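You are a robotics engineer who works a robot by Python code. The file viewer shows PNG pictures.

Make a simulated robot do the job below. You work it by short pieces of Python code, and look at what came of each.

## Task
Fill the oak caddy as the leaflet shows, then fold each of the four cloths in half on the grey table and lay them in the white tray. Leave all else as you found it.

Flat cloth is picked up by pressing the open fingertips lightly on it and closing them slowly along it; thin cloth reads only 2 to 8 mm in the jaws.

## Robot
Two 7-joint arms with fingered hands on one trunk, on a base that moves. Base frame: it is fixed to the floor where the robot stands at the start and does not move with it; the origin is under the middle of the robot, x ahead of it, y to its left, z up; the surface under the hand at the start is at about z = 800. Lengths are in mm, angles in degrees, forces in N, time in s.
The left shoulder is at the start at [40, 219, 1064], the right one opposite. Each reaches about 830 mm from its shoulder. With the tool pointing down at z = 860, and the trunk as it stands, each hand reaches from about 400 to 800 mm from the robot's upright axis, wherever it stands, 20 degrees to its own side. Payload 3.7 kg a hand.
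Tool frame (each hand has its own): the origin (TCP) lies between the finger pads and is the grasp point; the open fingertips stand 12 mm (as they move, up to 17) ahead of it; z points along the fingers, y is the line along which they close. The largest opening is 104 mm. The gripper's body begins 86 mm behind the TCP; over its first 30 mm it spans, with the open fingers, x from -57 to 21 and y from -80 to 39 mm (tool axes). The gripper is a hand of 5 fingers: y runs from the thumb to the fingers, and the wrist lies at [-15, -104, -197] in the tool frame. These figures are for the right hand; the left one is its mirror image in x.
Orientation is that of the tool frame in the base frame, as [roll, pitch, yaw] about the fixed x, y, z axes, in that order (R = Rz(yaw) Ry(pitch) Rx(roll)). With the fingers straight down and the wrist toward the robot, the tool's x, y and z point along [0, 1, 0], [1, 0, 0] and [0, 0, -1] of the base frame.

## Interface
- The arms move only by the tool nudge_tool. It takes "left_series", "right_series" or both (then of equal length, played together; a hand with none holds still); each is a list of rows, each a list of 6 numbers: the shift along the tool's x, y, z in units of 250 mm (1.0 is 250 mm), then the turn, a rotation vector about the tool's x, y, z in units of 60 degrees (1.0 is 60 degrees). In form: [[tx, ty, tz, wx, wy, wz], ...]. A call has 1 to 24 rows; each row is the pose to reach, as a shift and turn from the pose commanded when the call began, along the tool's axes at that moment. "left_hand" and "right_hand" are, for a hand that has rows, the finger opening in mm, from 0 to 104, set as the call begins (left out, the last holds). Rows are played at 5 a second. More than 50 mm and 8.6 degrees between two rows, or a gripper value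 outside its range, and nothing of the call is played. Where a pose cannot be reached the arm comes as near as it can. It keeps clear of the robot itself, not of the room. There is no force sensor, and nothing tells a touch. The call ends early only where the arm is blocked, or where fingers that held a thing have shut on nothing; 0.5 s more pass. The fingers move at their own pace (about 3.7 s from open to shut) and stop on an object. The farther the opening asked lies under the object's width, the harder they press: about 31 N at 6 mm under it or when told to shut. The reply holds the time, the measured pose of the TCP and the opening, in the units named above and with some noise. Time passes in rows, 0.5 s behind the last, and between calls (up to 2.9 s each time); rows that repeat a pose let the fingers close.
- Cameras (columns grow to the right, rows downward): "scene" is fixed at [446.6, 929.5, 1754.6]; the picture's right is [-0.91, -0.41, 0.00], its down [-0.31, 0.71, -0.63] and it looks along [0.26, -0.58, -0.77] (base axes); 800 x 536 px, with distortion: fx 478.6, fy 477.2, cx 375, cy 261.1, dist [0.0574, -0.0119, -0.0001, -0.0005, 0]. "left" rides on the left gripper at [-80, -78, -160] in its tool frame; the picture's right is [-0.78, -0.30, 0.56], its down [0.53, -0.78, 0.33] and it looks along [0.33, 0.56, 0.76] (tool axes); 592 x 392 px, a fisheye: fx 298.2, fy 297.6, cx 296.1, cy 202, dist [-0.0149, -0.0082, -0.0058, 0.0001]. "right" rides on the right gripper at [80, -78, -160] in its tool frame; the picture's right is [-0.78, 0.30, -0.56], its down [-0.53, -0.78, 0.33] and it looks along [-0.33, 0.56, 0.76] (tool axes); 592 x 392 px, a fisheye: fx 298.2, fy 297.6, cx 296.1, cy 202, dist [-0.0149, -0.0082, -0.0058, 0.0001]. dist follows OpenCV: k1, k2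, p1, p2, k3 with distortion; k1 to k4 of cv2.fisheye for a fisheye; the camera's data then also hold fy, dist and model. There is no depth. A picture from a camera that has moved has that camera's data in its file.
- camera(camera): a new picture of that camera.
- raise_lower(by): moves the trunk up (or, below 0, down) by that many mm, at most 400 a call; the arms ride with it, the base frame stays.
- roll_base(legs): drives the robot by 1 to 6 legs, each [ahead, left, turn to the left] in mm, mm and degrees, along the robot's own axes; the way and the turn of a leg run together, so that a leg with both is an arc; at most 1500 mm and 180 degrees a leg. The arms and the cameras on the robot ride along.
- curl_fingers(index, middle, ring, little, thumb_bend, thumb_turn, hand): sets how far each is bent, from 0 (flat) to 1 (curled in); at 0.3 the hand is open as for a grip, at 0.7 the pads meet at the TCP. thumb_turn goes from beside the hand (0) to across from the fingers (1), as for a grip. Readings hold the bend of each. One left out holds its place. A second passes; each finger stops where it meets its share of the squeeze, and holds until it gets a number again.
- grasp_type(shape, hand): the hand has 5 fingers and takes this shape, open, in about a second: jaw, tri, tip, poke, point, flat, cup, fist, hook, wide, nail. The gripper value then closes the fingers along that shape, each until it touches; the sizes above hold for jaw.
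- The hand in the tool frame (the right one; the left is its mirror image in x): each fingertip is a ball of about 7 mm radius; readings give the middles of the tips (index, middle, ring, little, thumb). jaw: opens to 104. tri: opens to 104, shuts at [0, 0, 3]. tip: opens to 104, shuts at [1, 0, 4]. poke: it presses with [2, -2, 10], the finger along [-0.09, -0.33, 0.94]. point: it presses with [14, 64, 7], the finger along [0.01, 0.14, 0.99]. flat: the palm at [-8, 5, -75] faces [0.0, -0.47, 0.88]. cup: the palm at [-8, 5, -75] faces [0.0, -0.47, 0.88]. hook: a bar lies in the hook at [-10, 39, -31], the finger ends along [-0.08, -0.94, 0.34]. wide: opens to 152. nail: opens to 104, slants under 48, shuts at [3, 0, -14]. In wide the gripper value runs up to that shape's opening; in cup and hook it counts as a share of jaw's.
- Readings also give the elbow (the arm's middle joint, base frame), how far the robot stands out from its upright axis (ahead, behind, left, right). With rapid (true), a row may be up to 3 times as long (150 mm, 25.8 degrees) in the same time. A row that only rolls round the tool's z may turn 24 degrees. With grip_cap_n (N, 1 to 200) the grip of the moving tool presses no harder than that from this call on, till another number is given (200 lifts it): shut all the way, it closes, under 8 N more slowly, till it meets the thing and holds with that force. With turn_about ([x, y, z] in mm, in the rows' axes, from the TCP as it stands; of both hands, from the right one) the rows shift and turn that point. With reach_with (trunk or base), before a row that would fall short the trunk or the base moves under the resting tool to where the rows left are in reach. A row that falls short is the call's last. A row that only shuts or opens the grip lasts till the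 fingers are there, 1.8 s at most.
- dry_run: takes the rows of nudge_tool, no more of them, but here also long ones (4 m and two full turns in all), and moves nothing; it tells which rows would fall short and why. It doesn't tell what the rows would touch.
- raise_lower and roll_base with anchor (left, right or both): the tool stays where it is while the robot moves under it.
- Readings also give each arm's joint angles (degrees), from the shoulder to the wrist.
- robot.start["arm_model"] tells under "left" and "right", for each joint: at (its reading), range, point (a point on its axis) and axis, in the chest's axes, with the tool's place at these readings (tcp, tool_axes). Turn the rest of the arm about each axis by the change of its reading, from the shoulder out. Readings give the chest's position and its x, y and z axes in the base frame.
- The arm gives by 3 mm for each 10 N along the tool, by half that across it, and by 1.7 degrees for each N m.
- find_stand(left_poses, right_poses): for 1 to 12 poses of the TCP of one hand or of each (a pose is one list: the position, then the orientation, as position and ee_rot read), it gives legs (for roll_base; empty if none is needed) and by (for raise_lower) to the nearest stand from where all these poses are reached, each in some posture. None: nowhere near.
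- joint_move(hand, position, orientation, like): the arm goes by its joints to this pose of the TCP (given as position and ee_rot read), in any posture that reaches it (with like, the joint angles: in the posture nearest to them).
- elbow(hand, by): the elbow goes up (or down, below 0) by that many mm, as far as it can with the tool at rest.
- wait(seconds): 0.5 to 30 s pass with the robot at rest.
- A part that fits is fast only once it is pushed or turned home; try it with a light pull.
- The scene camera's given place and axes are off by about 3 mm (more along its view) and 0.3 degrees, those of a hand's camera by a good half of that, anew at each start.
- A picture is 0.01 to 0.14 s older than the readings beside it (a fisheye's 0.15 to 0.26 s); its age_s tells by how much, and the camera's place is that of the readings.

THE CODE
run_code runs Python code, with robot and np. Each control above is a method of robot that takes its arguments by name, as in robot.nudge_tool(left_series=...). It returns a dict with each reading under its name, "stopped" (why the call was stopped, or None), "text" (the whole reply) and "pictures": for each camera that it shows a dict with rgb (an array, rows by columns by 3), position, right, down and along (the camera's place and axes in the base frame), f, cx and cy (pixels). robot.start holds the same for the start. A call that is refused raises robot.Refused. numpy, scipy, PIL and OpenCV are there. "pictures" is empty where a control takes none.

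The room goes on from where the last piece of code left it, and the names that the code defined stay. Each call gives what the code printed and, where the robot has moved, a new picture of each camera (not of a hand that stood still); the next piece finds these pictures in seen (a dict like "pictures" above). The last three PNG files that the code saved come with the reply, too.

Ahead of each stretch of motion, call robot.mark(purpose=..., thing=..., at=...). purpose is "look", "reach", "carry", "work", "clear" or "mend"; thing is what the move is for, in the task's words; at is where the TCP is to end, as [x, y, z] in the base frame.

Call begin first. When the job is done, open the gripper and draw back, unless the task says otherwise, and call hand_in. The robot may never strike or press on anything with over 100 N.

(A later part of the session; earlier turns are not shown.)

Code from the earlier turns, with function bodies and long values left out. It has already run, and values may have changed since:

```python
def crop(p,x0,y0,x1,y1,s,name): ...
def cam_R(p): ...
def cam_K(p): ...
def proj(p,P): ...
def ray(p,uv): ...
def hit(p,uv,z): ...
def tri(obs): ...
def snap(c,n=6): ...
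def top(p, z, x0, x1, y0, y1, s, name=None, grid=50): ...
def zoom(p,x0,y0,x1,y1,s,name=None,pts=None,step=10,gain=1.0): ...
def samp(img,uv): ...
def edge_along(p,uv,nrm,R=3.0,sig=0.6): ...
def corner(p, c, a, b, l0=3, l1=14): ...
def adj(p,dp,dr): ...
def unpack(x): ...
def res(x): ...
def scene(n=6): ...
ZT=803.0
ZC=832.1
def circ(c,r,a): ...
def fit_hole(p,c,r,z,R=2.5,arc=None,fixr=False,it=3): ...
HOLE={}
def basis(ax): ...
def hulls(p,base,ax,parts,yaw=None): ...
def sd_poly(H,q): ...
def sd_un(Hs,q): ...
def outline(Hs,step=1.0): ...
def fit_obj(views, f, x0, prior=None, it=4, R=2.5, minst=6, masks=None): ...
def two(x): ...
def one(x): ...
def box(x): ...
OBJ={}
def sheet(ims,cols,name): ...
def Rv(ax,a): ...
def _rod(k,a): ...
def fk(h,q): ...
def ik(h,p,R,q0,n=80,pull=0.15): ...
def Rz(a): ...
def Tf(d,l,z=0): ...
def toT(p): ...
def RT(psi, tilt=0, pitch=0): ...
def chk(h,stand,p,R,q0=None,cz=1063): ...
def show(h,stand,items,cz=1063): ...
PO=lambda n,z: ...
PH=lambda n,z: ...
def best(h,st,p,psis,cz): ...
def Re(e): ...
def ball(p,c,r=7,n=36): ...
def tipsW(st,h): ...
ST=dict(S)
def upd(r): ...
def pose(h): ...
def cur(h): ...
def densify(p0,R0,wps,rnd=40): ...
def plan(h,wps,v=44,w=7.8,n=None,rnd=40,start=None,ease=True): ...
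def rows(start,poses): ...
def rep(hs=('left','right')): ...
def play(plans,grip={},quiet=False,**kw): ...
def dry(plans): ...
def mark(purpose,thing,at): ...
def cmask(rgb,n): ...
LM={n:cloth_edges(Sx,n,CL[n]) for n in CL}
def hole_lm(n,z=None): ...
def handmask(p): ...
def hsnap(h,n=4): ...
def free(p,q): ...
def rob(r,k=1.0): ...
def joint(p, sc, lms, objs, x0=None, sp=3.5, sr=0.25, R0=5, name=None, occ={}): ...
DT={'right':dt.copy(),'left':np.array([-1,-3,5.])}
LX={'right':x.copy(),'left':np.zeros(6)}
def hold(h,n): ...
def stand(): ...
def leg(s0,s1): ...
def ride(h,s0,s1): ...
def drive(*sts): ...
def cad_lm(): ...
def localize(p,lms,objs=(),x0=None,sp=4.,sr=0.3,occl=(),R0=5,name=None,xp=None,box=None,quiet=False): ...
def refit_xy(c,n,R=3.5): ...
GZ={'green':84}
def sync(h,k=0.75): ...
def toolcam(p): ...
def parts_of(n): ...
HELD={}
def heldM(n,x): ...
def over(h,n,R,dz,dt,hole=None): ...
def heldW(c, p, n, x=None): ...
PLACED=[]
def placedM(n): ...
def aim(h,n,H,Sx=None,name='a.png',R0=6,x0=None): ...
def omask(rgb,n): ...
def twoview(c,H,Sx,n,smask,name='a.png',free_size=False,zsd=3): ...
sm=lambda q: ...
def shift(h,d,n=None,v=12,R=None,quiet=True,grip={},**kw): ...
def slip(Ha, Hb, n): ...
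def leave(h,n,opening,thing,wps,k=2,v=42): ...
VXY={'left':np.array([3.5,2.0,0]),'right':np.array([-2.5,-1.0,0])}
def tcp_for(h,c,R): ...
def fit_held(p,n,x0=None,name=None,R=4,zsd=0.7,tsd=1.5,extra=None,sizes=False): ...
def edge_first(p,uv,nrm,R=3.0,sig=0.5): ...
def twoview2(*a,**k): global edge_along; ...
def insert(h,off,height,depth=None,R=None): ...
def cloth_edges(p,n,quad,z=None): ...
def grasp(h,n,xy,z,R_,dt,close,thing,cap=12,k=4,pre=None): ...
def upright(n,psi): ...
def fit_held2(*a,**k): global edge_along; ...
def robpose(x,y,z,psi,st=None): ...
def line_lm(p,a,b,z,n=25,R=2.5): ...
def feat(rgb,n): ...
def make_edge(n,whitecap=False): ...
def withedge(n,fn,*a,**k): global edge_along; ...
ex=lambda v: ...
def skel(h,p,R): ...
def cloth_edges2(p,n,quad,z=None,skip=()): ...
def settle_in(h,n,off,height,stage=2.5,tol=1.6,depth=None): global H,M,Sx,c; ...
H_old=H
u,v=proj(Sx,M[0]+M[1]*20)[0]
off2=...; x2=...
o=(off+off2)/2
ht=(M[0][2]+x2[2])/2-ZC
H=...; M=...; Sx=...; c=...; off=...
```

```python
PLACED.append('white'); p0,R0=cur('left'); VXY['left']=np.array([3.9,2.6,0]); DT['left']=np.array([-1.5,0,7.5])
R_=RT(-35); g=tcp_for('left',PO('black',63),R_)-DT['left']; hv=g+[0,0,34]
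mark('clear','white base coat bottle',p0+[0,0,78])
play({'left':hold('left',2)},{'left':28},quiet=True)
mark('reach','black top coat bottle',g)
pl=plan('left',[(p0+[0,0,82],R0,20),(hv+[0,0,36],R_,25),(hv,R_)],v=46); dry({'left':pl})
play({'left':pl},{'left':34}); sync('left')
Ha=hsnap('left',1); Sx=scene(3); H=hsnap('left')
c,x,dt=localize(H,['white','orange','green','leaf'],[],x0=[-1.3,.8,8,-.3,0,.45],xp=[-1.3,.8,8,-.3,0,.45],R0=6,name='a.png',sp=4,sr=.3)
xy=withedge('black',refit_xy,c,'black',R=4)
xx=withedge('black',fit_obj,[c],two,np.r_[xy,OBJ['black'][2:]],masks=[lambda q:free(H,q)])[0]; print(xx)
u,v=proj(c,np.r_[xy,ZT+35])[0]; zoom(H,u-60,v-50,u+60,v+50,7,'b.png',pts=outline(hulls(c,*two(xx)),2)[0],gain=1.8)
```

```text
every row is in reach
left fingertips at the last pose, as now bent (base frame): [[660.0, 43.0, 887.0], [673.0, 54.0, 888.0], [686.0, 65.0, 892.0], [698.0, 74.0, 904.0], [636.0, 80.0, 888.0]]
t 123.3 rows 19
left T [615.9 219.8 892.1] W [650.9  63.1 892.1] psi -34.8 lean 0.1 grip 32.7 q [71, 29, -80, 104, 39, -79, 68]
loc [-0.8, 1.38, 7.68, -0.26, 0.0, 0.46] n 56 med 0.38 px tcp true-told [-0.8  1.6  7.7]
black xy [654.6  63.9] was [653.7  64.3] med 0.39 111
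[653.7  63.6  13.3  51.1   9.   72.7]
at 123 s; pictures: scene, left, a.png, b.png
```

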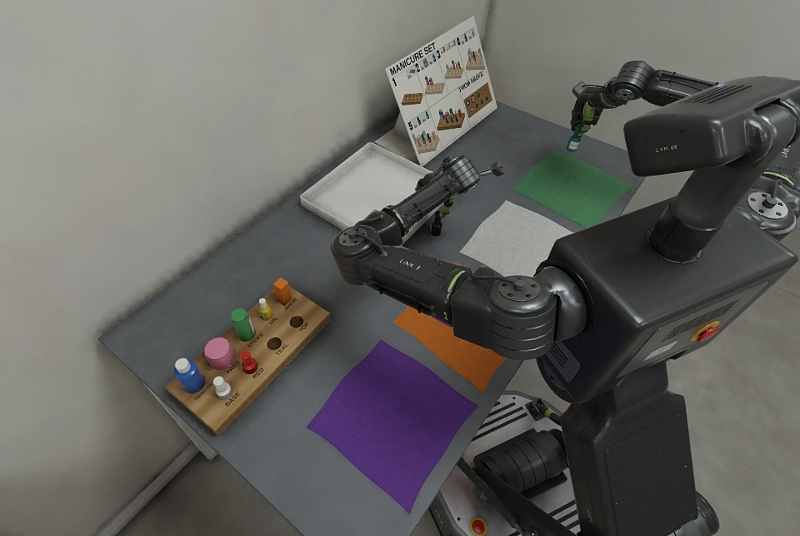

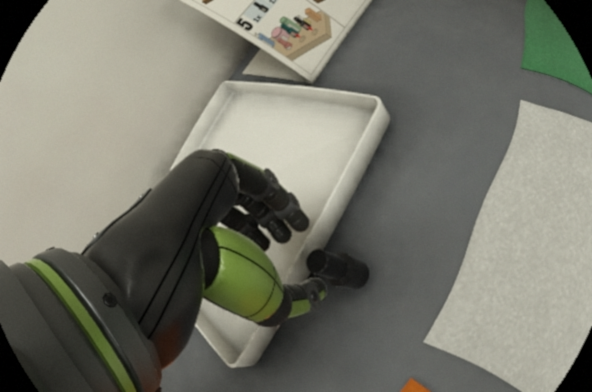

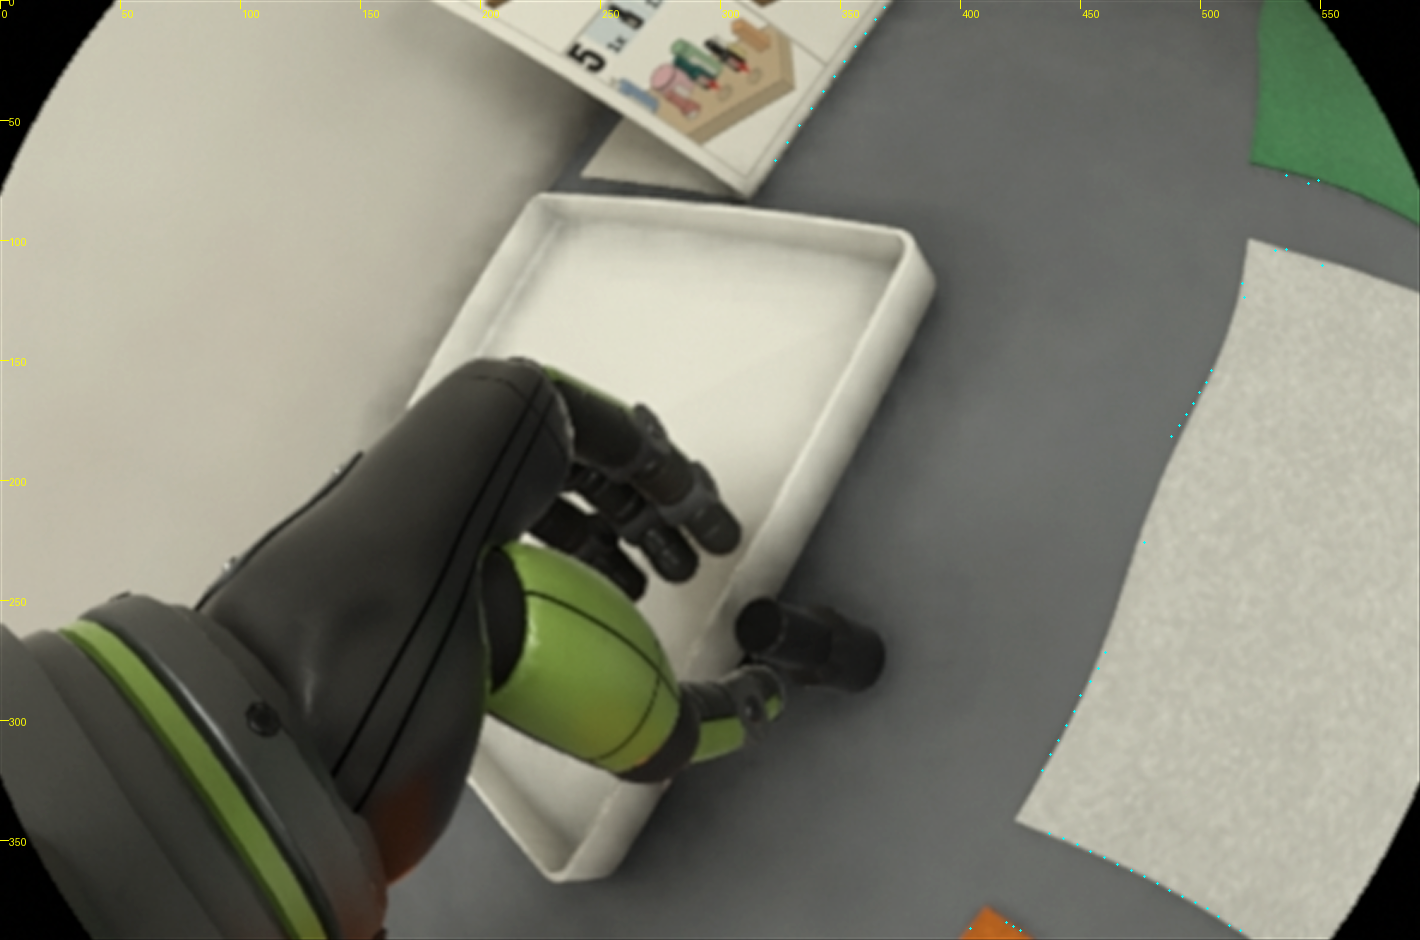

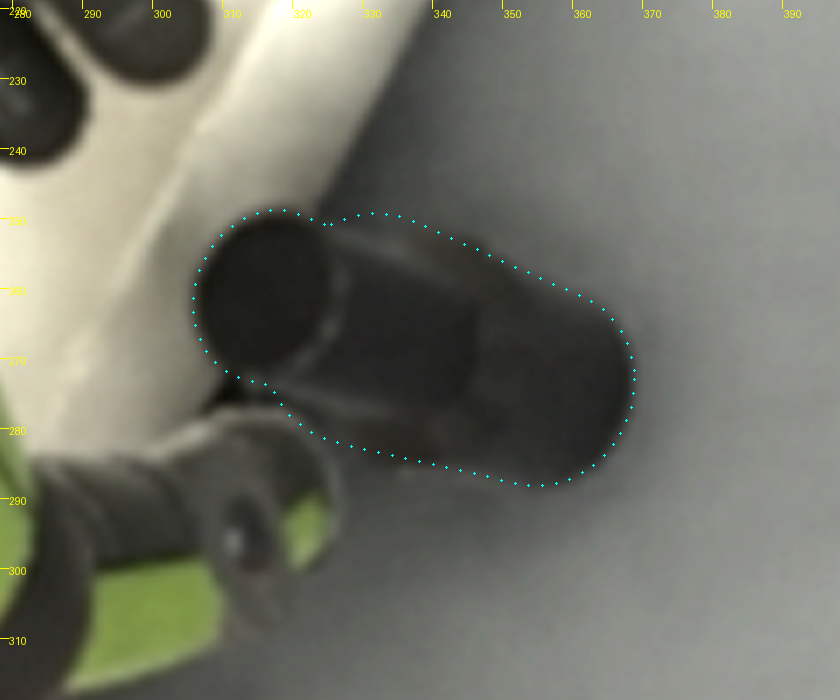

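```python
OBJ['black'][2:]=[13.7,36.8,8.95,72.8]
grasp('left','black',[654.1,63.9],63,R_,dt,5,'black top coat bottle',cap=11)
assert 8<ST['left_grip_width']<15
sync('left'); HELD['black']=np.array([4.5,1,63,0,1.5]); R_=RT(25); p0,R0=cur('left'); hv=over('left','black',R_,7,np.array([-1,-4.5,7.5]))
mark('carry','black top coat bottle',hv-[0,0,25])
mid=hv+Tf(-25,-115,38)
play({'left':plan('left',[(p0+[0,0,75],R0,30),(mid,RT(15))],v=44)}); sync('left')
Ha=hsnap('left',1); H=hsnap('left',6); Sx=scene(3)
HELD['black']=withedge('black',fit_held,H,'black',name='b.png',tsd=3,R=3.5,extra=lambda q:q[:,0]>313)
c,x,dt=localize(H,['caddy','purple']+['h_'+k for k in HOLE if k not in PLACED],[],x0=[-1,-3,7.5,-.2,0,.4],occl=[lambda c:heldW(c,H,'black')]+[placedM(k) for k in PLACED],R0=6,name='a.png',sp=5,sr=.4)
```

```text
t 125.8 rows 4
left T [615.7 218.3 857.9] W [650.3  61.7 857.9] psi -34.8 lean 0.1 grip 11.4 q [67, 28, -82, 102, 35, -76, 69]
[[-6.9, 12.9, 3.9], [11.5, 12.8, 4.3], [27.5, 7.5, 0.5], [43.2, 9.8, -13.2], [-0.2, -13.5, 2.9]]
t 129.2 rows 11
left T [678.2 551.1 932.2] W [792.  369.3 932.2] psi 14.8 lean 0.2 grip 11.4 q [64, 76, -70, 127, 45, -91, 92]
held black [2.99, 2.8, 63.19, 0.89, -2.47] at tcp [4.  0.1] med 0.07 n 68
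loc [-0.96, 0.96, 1.55, 0.04, -0.02, 0.09] n 10 med 0.23 px tcp true-told [-1.   1.2  1.6]
at 129 s; pictures: scene, left, b.png, a.png
```

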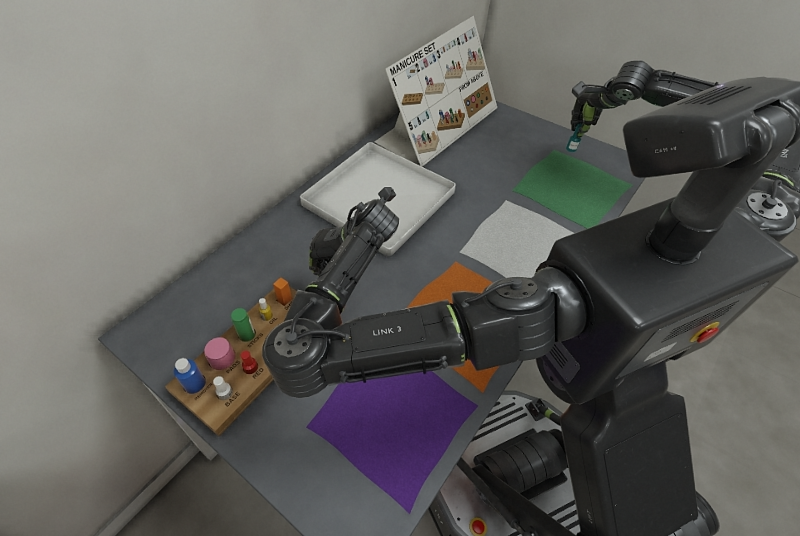

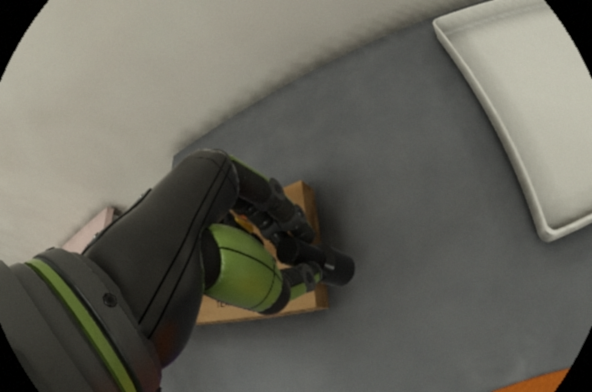

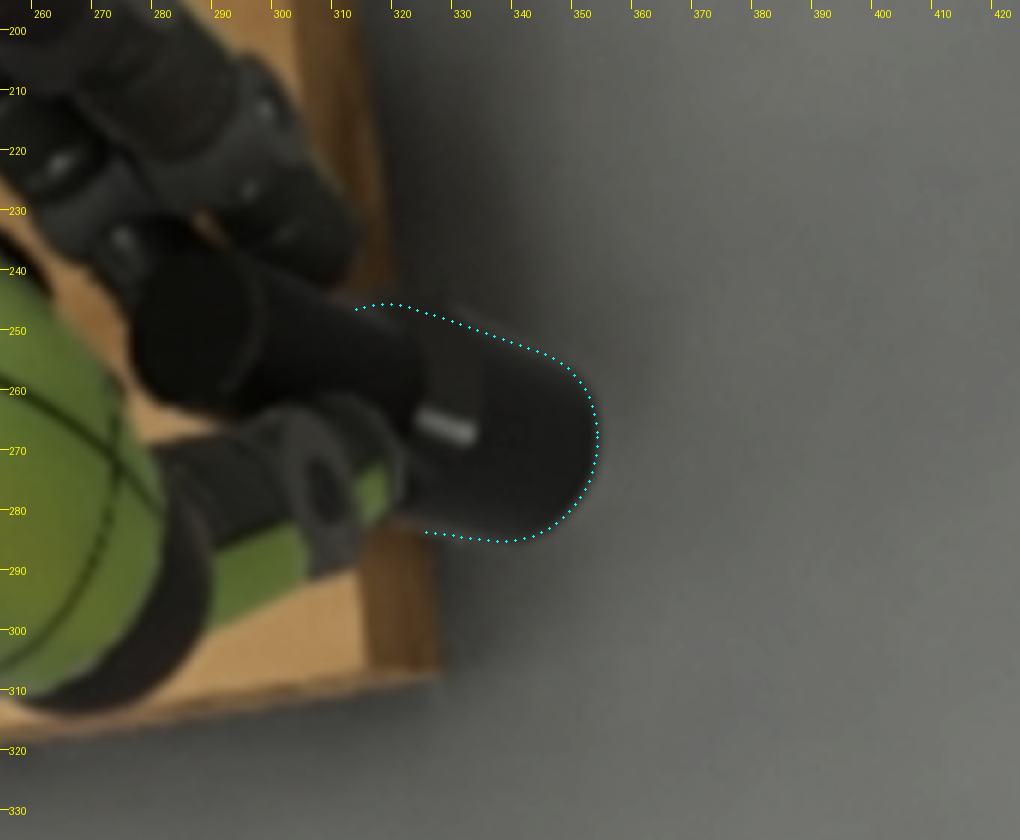

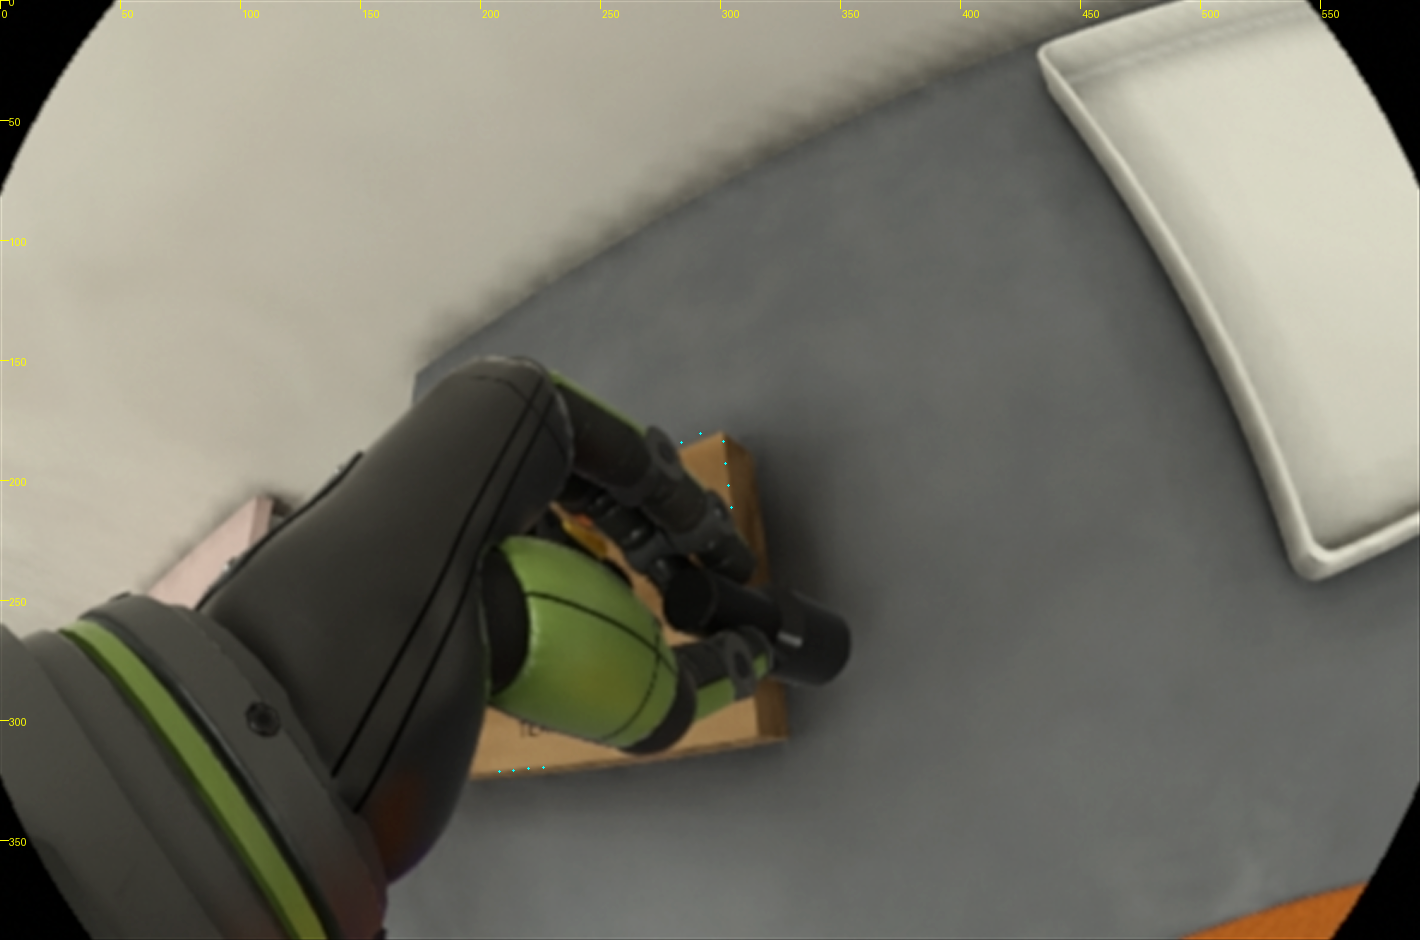

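```python
ex_=lambda q:(q[:,0]>327)|((q[:,0]<293)&(q[:,1]>247))
HELD['black']=withedge('black',fit_held,H,'black',x0=[3,2.8,63,.5,1.5],name='b.png',tsd=3,R=3,extra=ex_)
Hb=H
R_=upright('black',25); p0,R0=cur('left'); hv=over('left','black',R_,7.5,np.array([-1,-4.5,7.0]))
play({'left':plan('left',[(hv+[0,0,30],R_,20),(hv,R_)],v=36)})
LX['left']=np.array([-1,-3.5,7.5,-.2,0,.4])
Ha=hsnap('left',1); Sx=scene(4); H=hsnap('left',6)
c,M,off=aim('left','black',H,Sx,R0=5)
q,_=outline(hulls(toolcam(H),*heldM('black',HELD['black'])),2.5); zoom(H,265,225,375,305,10,'c.png',pts=q,gain=3,step=0)
```

```text
held black [2.84, 2.5, 63.17, 0.9, 2.15] at tcp [3.8 4.9] med 0.07 n 96
t 130.9 rows 6
left T [698.3 665.9 895.1] W [839.5 475.7 895.1] psi 24.7 lean 2.3 grip 11.4 q [56, 91, -73, 122, 41, -76, 95]
loc [-0.49, -3.53, 5.25, -0.04, -0.11, 0.06] n 45 med 0.15 px tcp true-told [-0.3 -3.6  5.3]
bottom off hole [0.78, 1.02] height over top 5.0 axis deg [-0.1 -0. ] yaw None
at 131 s; pictures: scene, left, b.png, a.png, c.png
```

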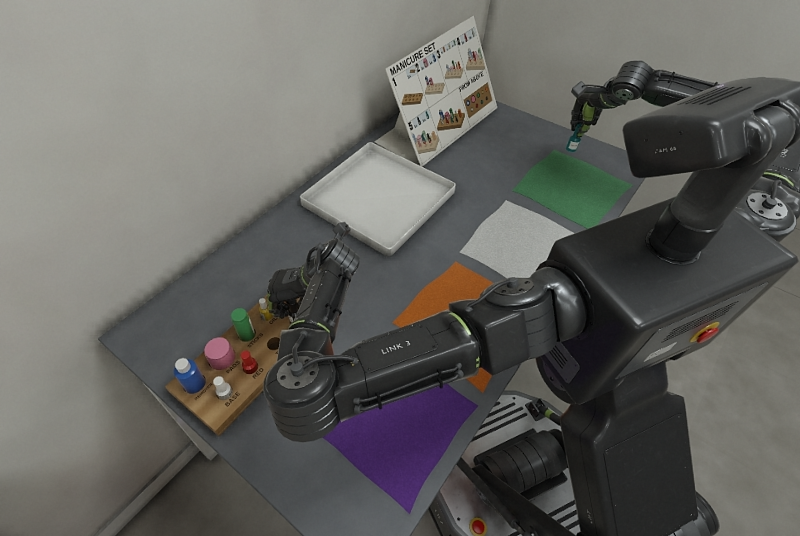

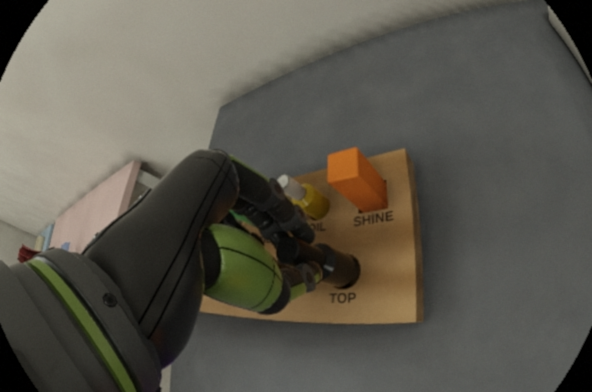

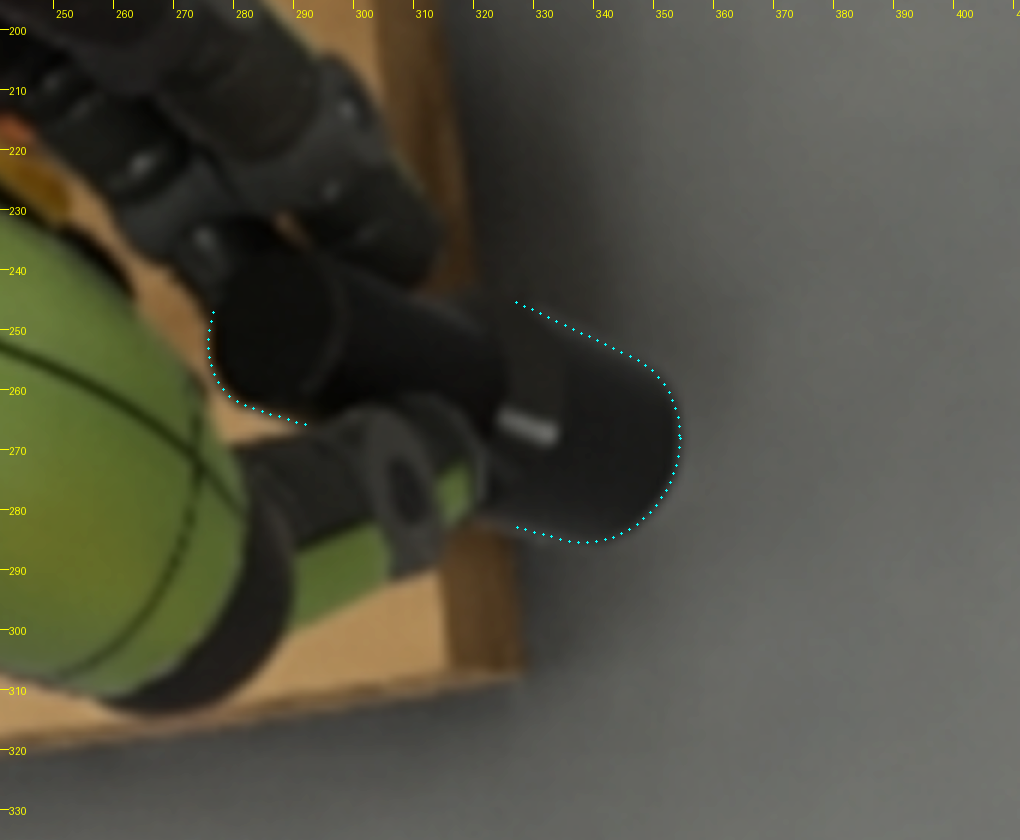

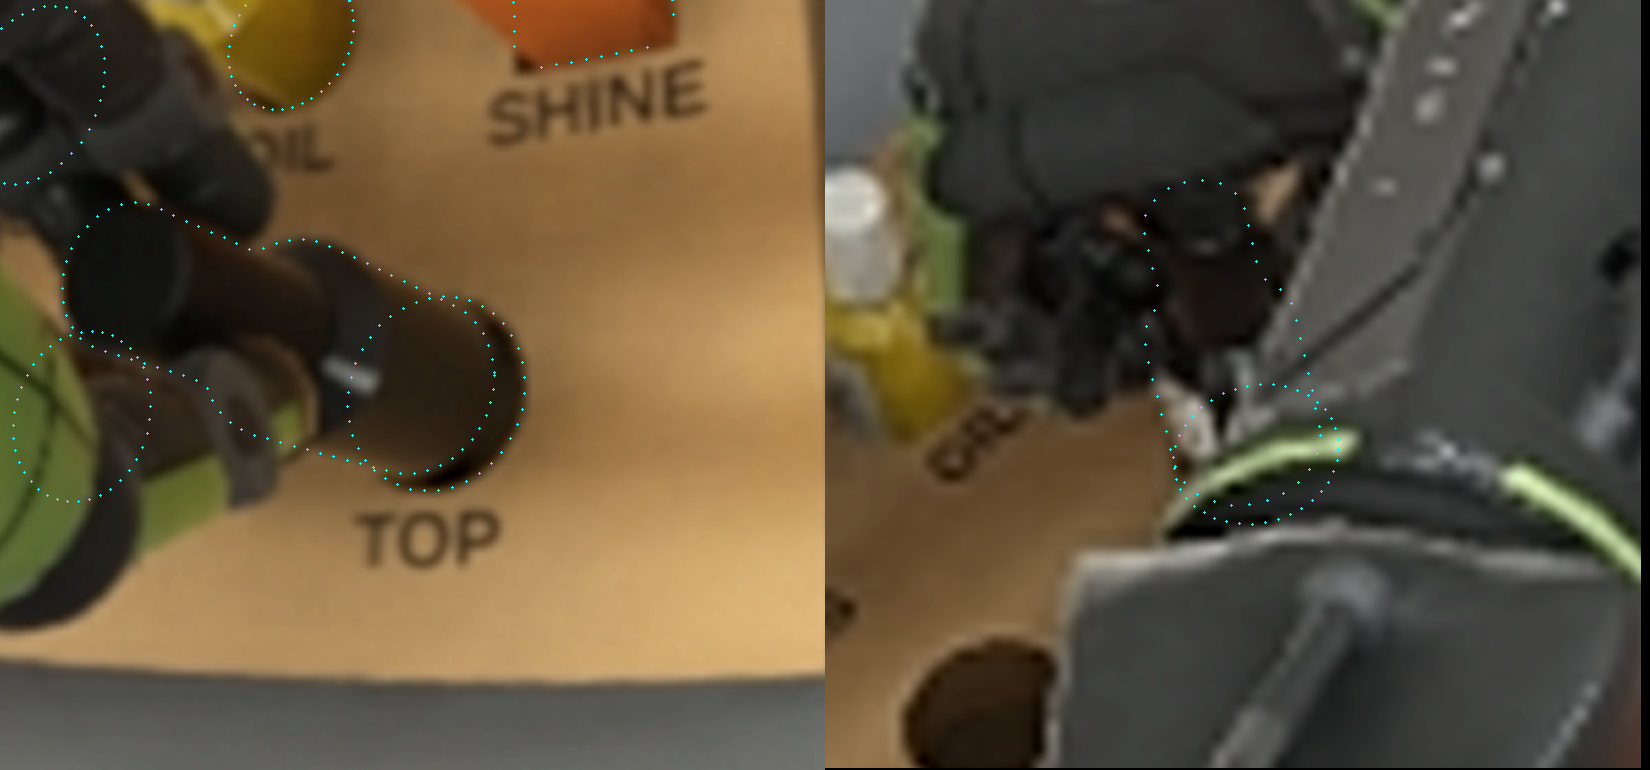

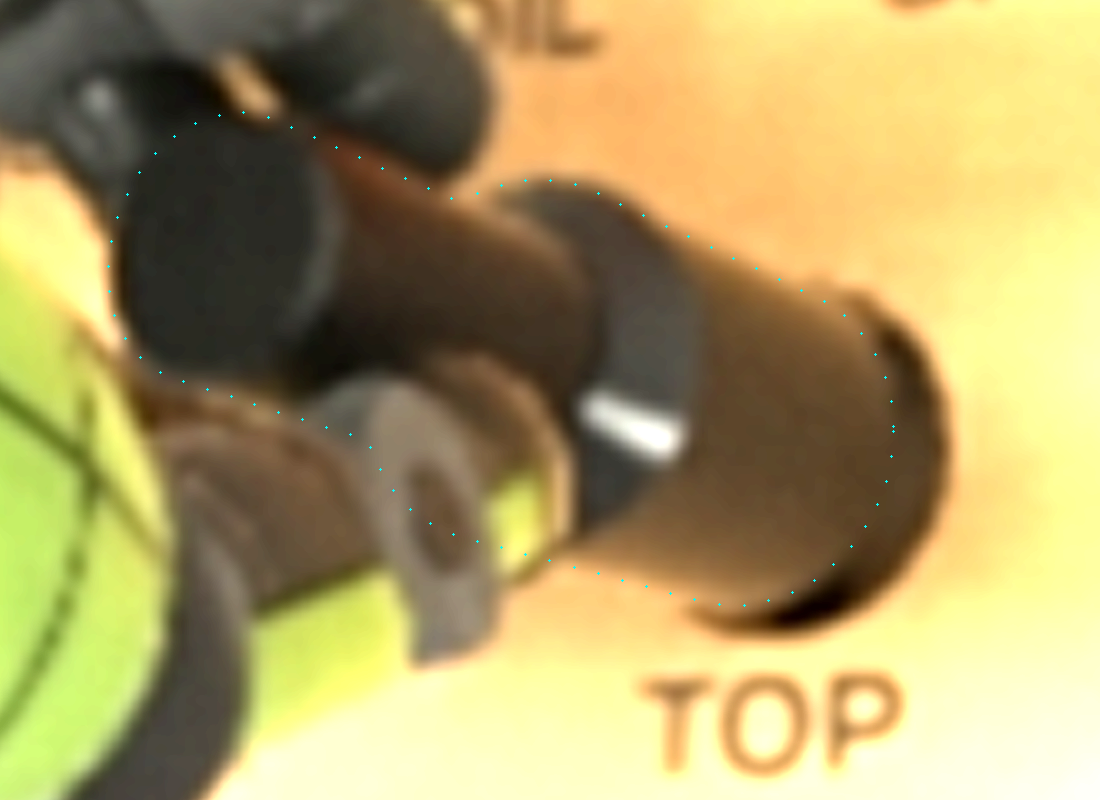

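```python
Hpre=H
insert('left',[0.65,0.8],5.6,19)
Ha=hsnap('left',1); Sx=scene(3); H=hsnap('left')
c,M,off=aim('left','black',H,Sx,R0=3); slip(Hpre,H,'black')
```

```text
t 132.5 rows 7
left T [697.5 664.9 869.7] W [838.5 474.9 869.7] psi 24.7 lean 2.5 grip 12.6 q [54, 89, -75, 121, 37, -74, 98]
loc [0.22, -2.44, 0.76, -0.08, -0.05, 0.14] n 22 med 0.31 px tcp true-told [ 0.1 -2.5  0.7]
bottom off hole [0.45, 1.23] height over top -24.9 axis deg [-0.  -0.1] yaw None
slip px [-0.4 -0.4] score 0.90
at 133 s; pictures: scene, left, a.png
```

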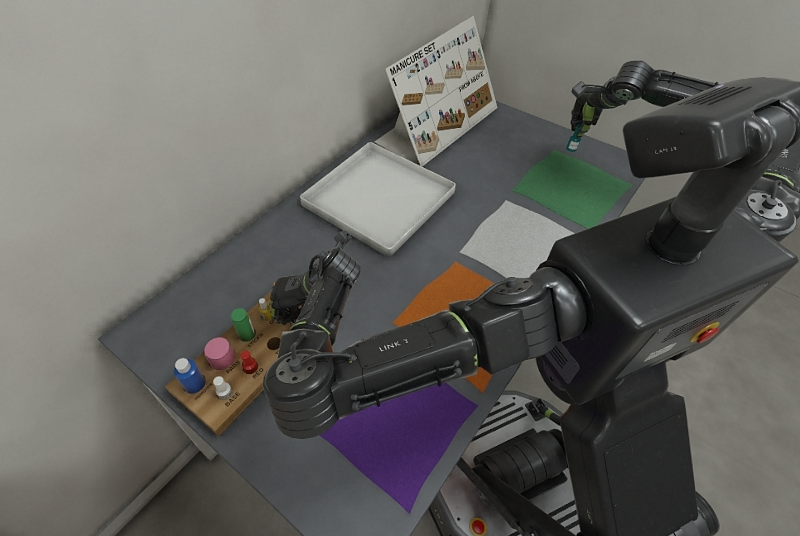

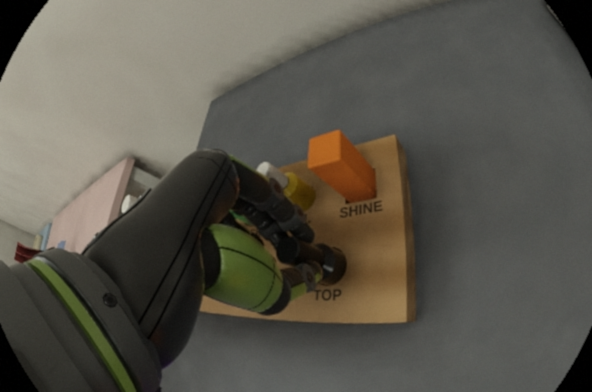

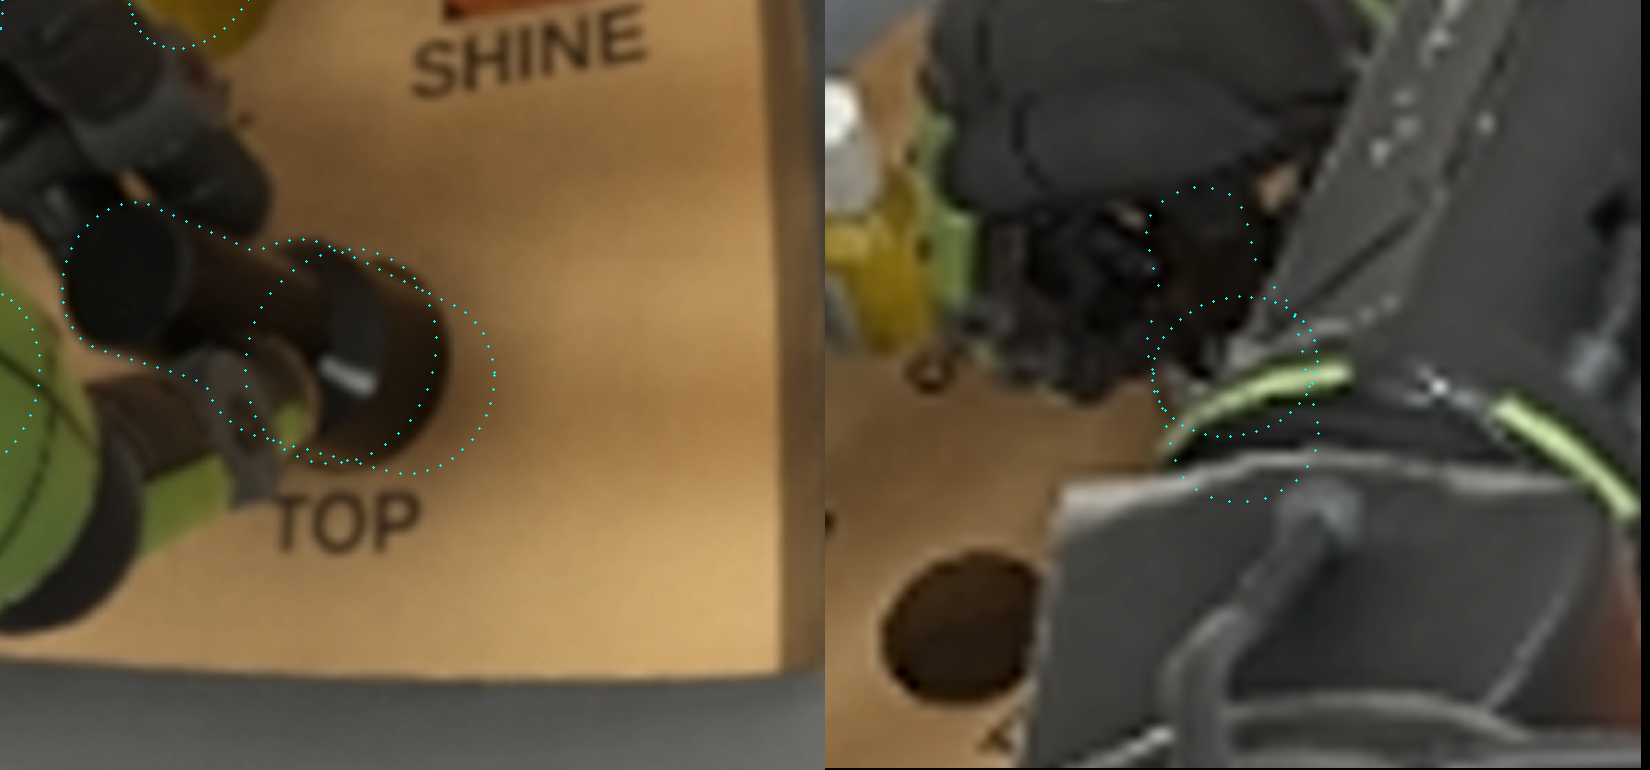

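```python
PLACED.append('black'); p0,R0=cur('left'); q,Rq=robpose(470,280,1000,-12)
mark('clear','black top coat bottle',q)
play({'left':hold('left',2)},{'left':28},quiet=True)
play({'left':plan('left',[(p0+[0,0,75],R0,25),(q,Rq)],v=44)})
C_=(130,520,30)
show('right',C_,[('tealH',PH('teal',72),-28)],1167)
mark('carry','teal polish bottle',ride('right',stand(),C_))
r=drive(C_)
Ha=hsnap('right',1); Sx=scene(4); H=hsnap('right',5)
HELD['teal']=withedge('teal',fit_held,H,'teal',name='b.png',tsd=3)
LM['caddy0']=LM['caddy']
c,x,dt=localize(H,['caddy']+['h_'+k for k in HOLE if k not in PLACED],[],x0=[-2.5,3,-2,0,.3,0],xp=[-2.5,3,-2,0,.3,0],occl=[lambda c:heldW(c,H,'teal')]+[placedM(k) for k in PLACED],R0=7,name='a.png',sp=4,sr=.3)
```

```text
t 136.7 rows 12
left T [ 678.1  443.9 1000.3] W [ 765.8  265.3 1000.3] psi -40.1 lean 0.2 grip 27.9 q [74, 71, -65, 119, 68, -70, 37]
  tealH      -28 err 0 0 mg 21 [  86.    7. -102.   62.   58.  -93.  116.] elb [ 557.  490. 1139.]
t 139.8 stopped None stand [130.5 523.   29.1] chest [257.6, 474.0, 1167.0]
left T [ 405.5  994.4 1000. ] W [ 635.5  865.7 1000. ] psi 17.3 lean 0.1 grip 27.9 q [74, 71, -65, 119, 68, -70, 37]
right T [802.  466.6 984.3] W [891.5 257.2 984.3] psi 9.4 lean 0.2 grip 12.0 q [94, 64, -93, 97, 61, -69, 58]
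held teal [-4.79, 1.81, 63.04, 1.74, -0.15] at tcp [-2.9  1.6] med 0.06 n 136
loc [-2.61, 3.59, -1.78, 0.01, 0.32, -0.0] n 41 med 0.11 px tcp true-told [-3.5  3.6 -2.2]
at 140 s; pictures: scene, right, left, b.png, a.png
```

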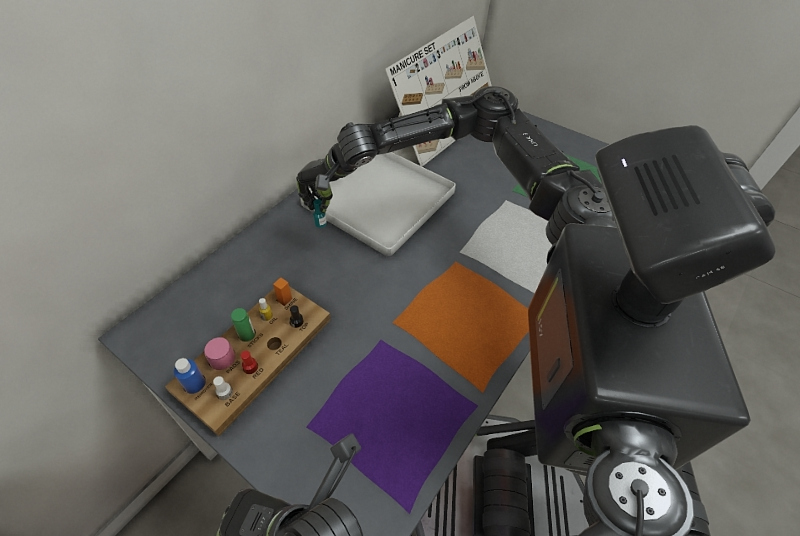

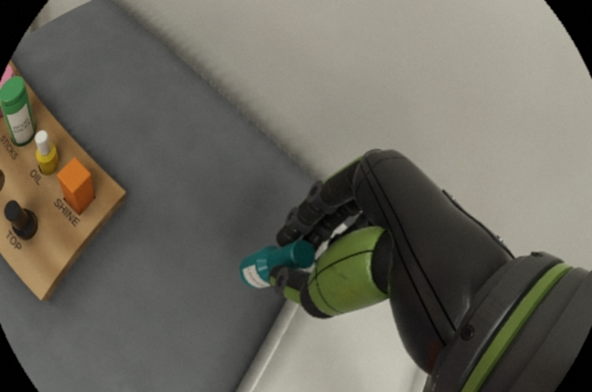

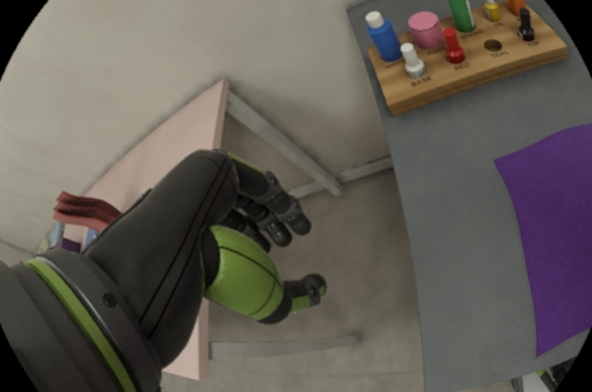

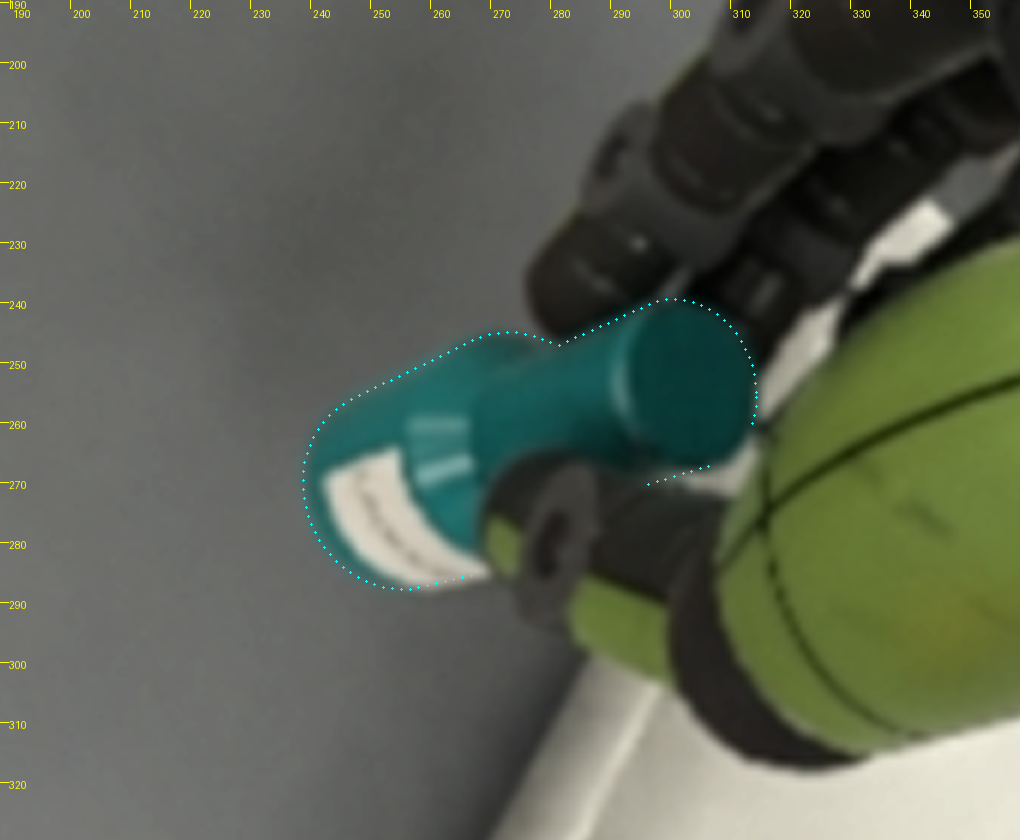

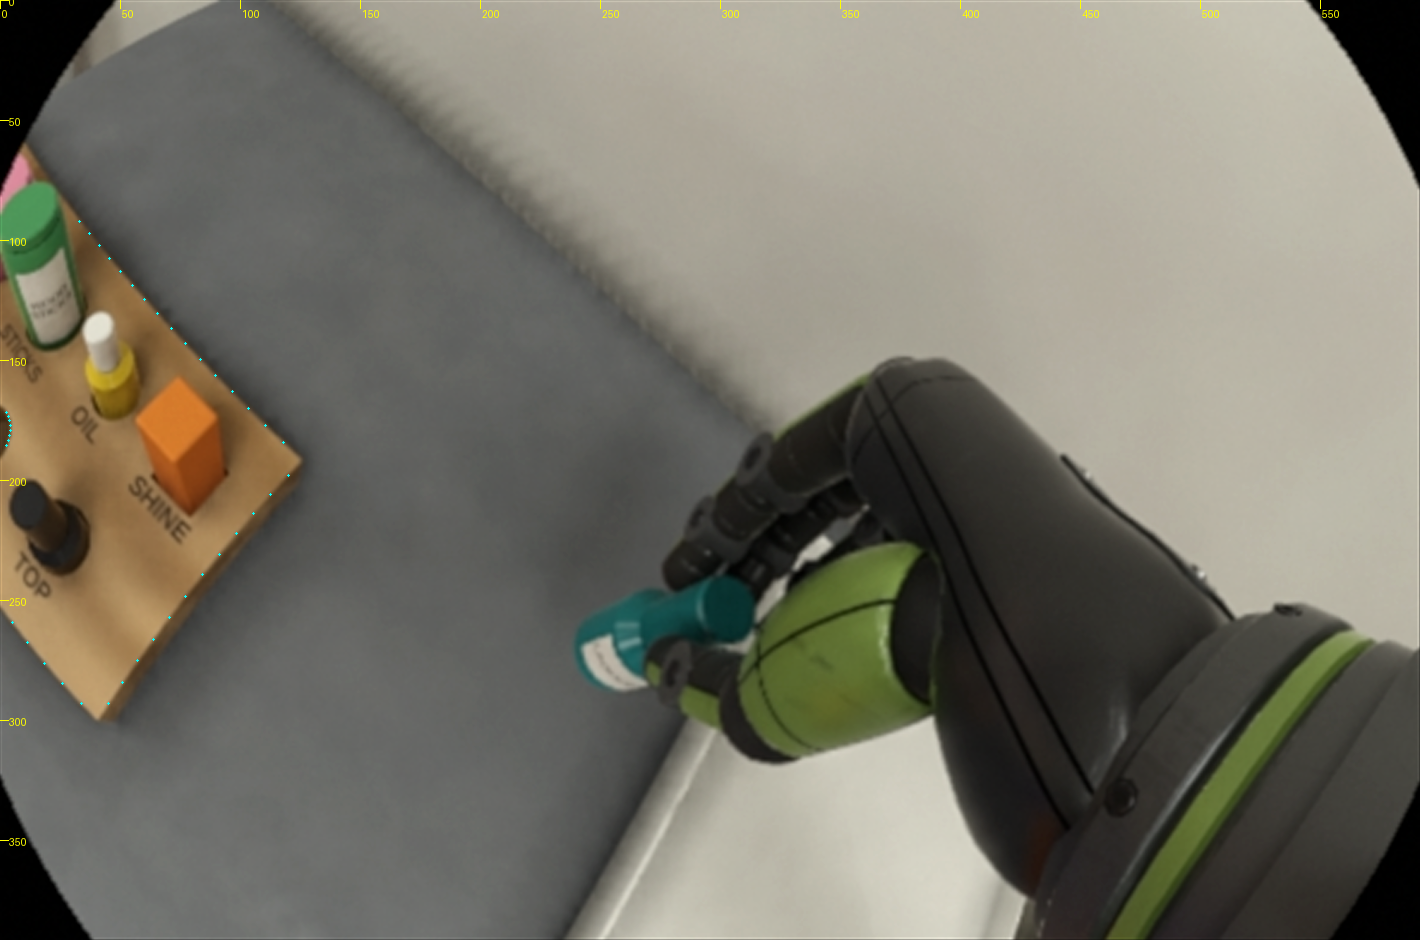

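```python
LX['right']=np.array([-1.5,0.5,-1,0,.2,.1]); Hg=H
R_=upright('teal',-28); p0,R0=cur('right'); hv=over('right','teal',R_,7.5,np.array([-2.2,0.3,-1.2]))
mark('carry','teal polish bottle',hv-[0,0,26])
pl=plan('right',[(np.r_[hv[:2],p0[2]],R_,22),(hv,R_)],v=40)
for p,R in pl:
    b=p+R@HELD['teal'][:3]; print(int(b[2]),[int(np.linalg.norm(b[:2]-HOLE[k][0])) for k in('orange','black','yellow','green')],end='; ')
play({'right':pl})
Ha=hsnap('right',1); Sx=scene(4); H=hsnap('right',5)
HELD['teal']=withedge('teal',fit_held,H,'teal',name='b.png',tsd=3,R=2)
c,M,off=aim('right','teal',H,Sx,R0=5)
HL=hsnap('left',6)
cl,xl,dtl=localize(HL,['caddy','purple','h_teal'],[],x0=[0,-5.5,7.5,-.2,-.2,.3],occl=[M]+[placedM(k) for k in PLACED],R0=5,sp=6,sr=.5)
u,v=proj(cl,M[0])[0]; zoom(HL,u-35,v-45,u+35,v+25,11,'c.png',pts=np.r_[outline(hulls(cl,*M),1.2)[0],proj(cl,LM['h_teal'][0])],gain=1.5)
```

```text
921 [164, 211, 220, 279]; 921 [126, 173, 183, 242]; 921 [90, 136, 146, 206]; 921 [54, 99, 111, 170]; 921 [27, 63, 78, 136]; 921 [37, 32, 52, 104]; 921 [70, 31, 46, 78]; 918 [106, 61, 67, 65]; 884 [115, 69, 74, 65]; 852 [115, 69, 74, 65]; 840 [115, 69, 74, 65]; t 143.2 rows 11
right T [702.7 739.4 903.7] W [861.6 545.9 903.7] psi -28.0 lean 1.9 grip 13.2 q [85, 9, -95, 67, 54, -97, 116]
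held teal [-3.41, 0.1, 63.07, -0.08, 1.69] at tcp [-3.5  2. ] med 0.06 n 138
loc [-0.09, -0.56, 0.23, 0.05, 0.08, 0.01] n 53 med 0.11 px tcp true-told [-0.3 -0.4  0.1]
bottom off hole [2.34, 0.3] height over top 8.3 axis deg [ 0.  -2.7] yaw None
loc [-0.02, -4.71, 6.89, -0.25, -0.07, 0.26] n 219 med 0.12 px tcp true-told [-0.2 -5.1  6.6]
at 143 s; pictures: scene, right, b.png, a.png, c.png
```

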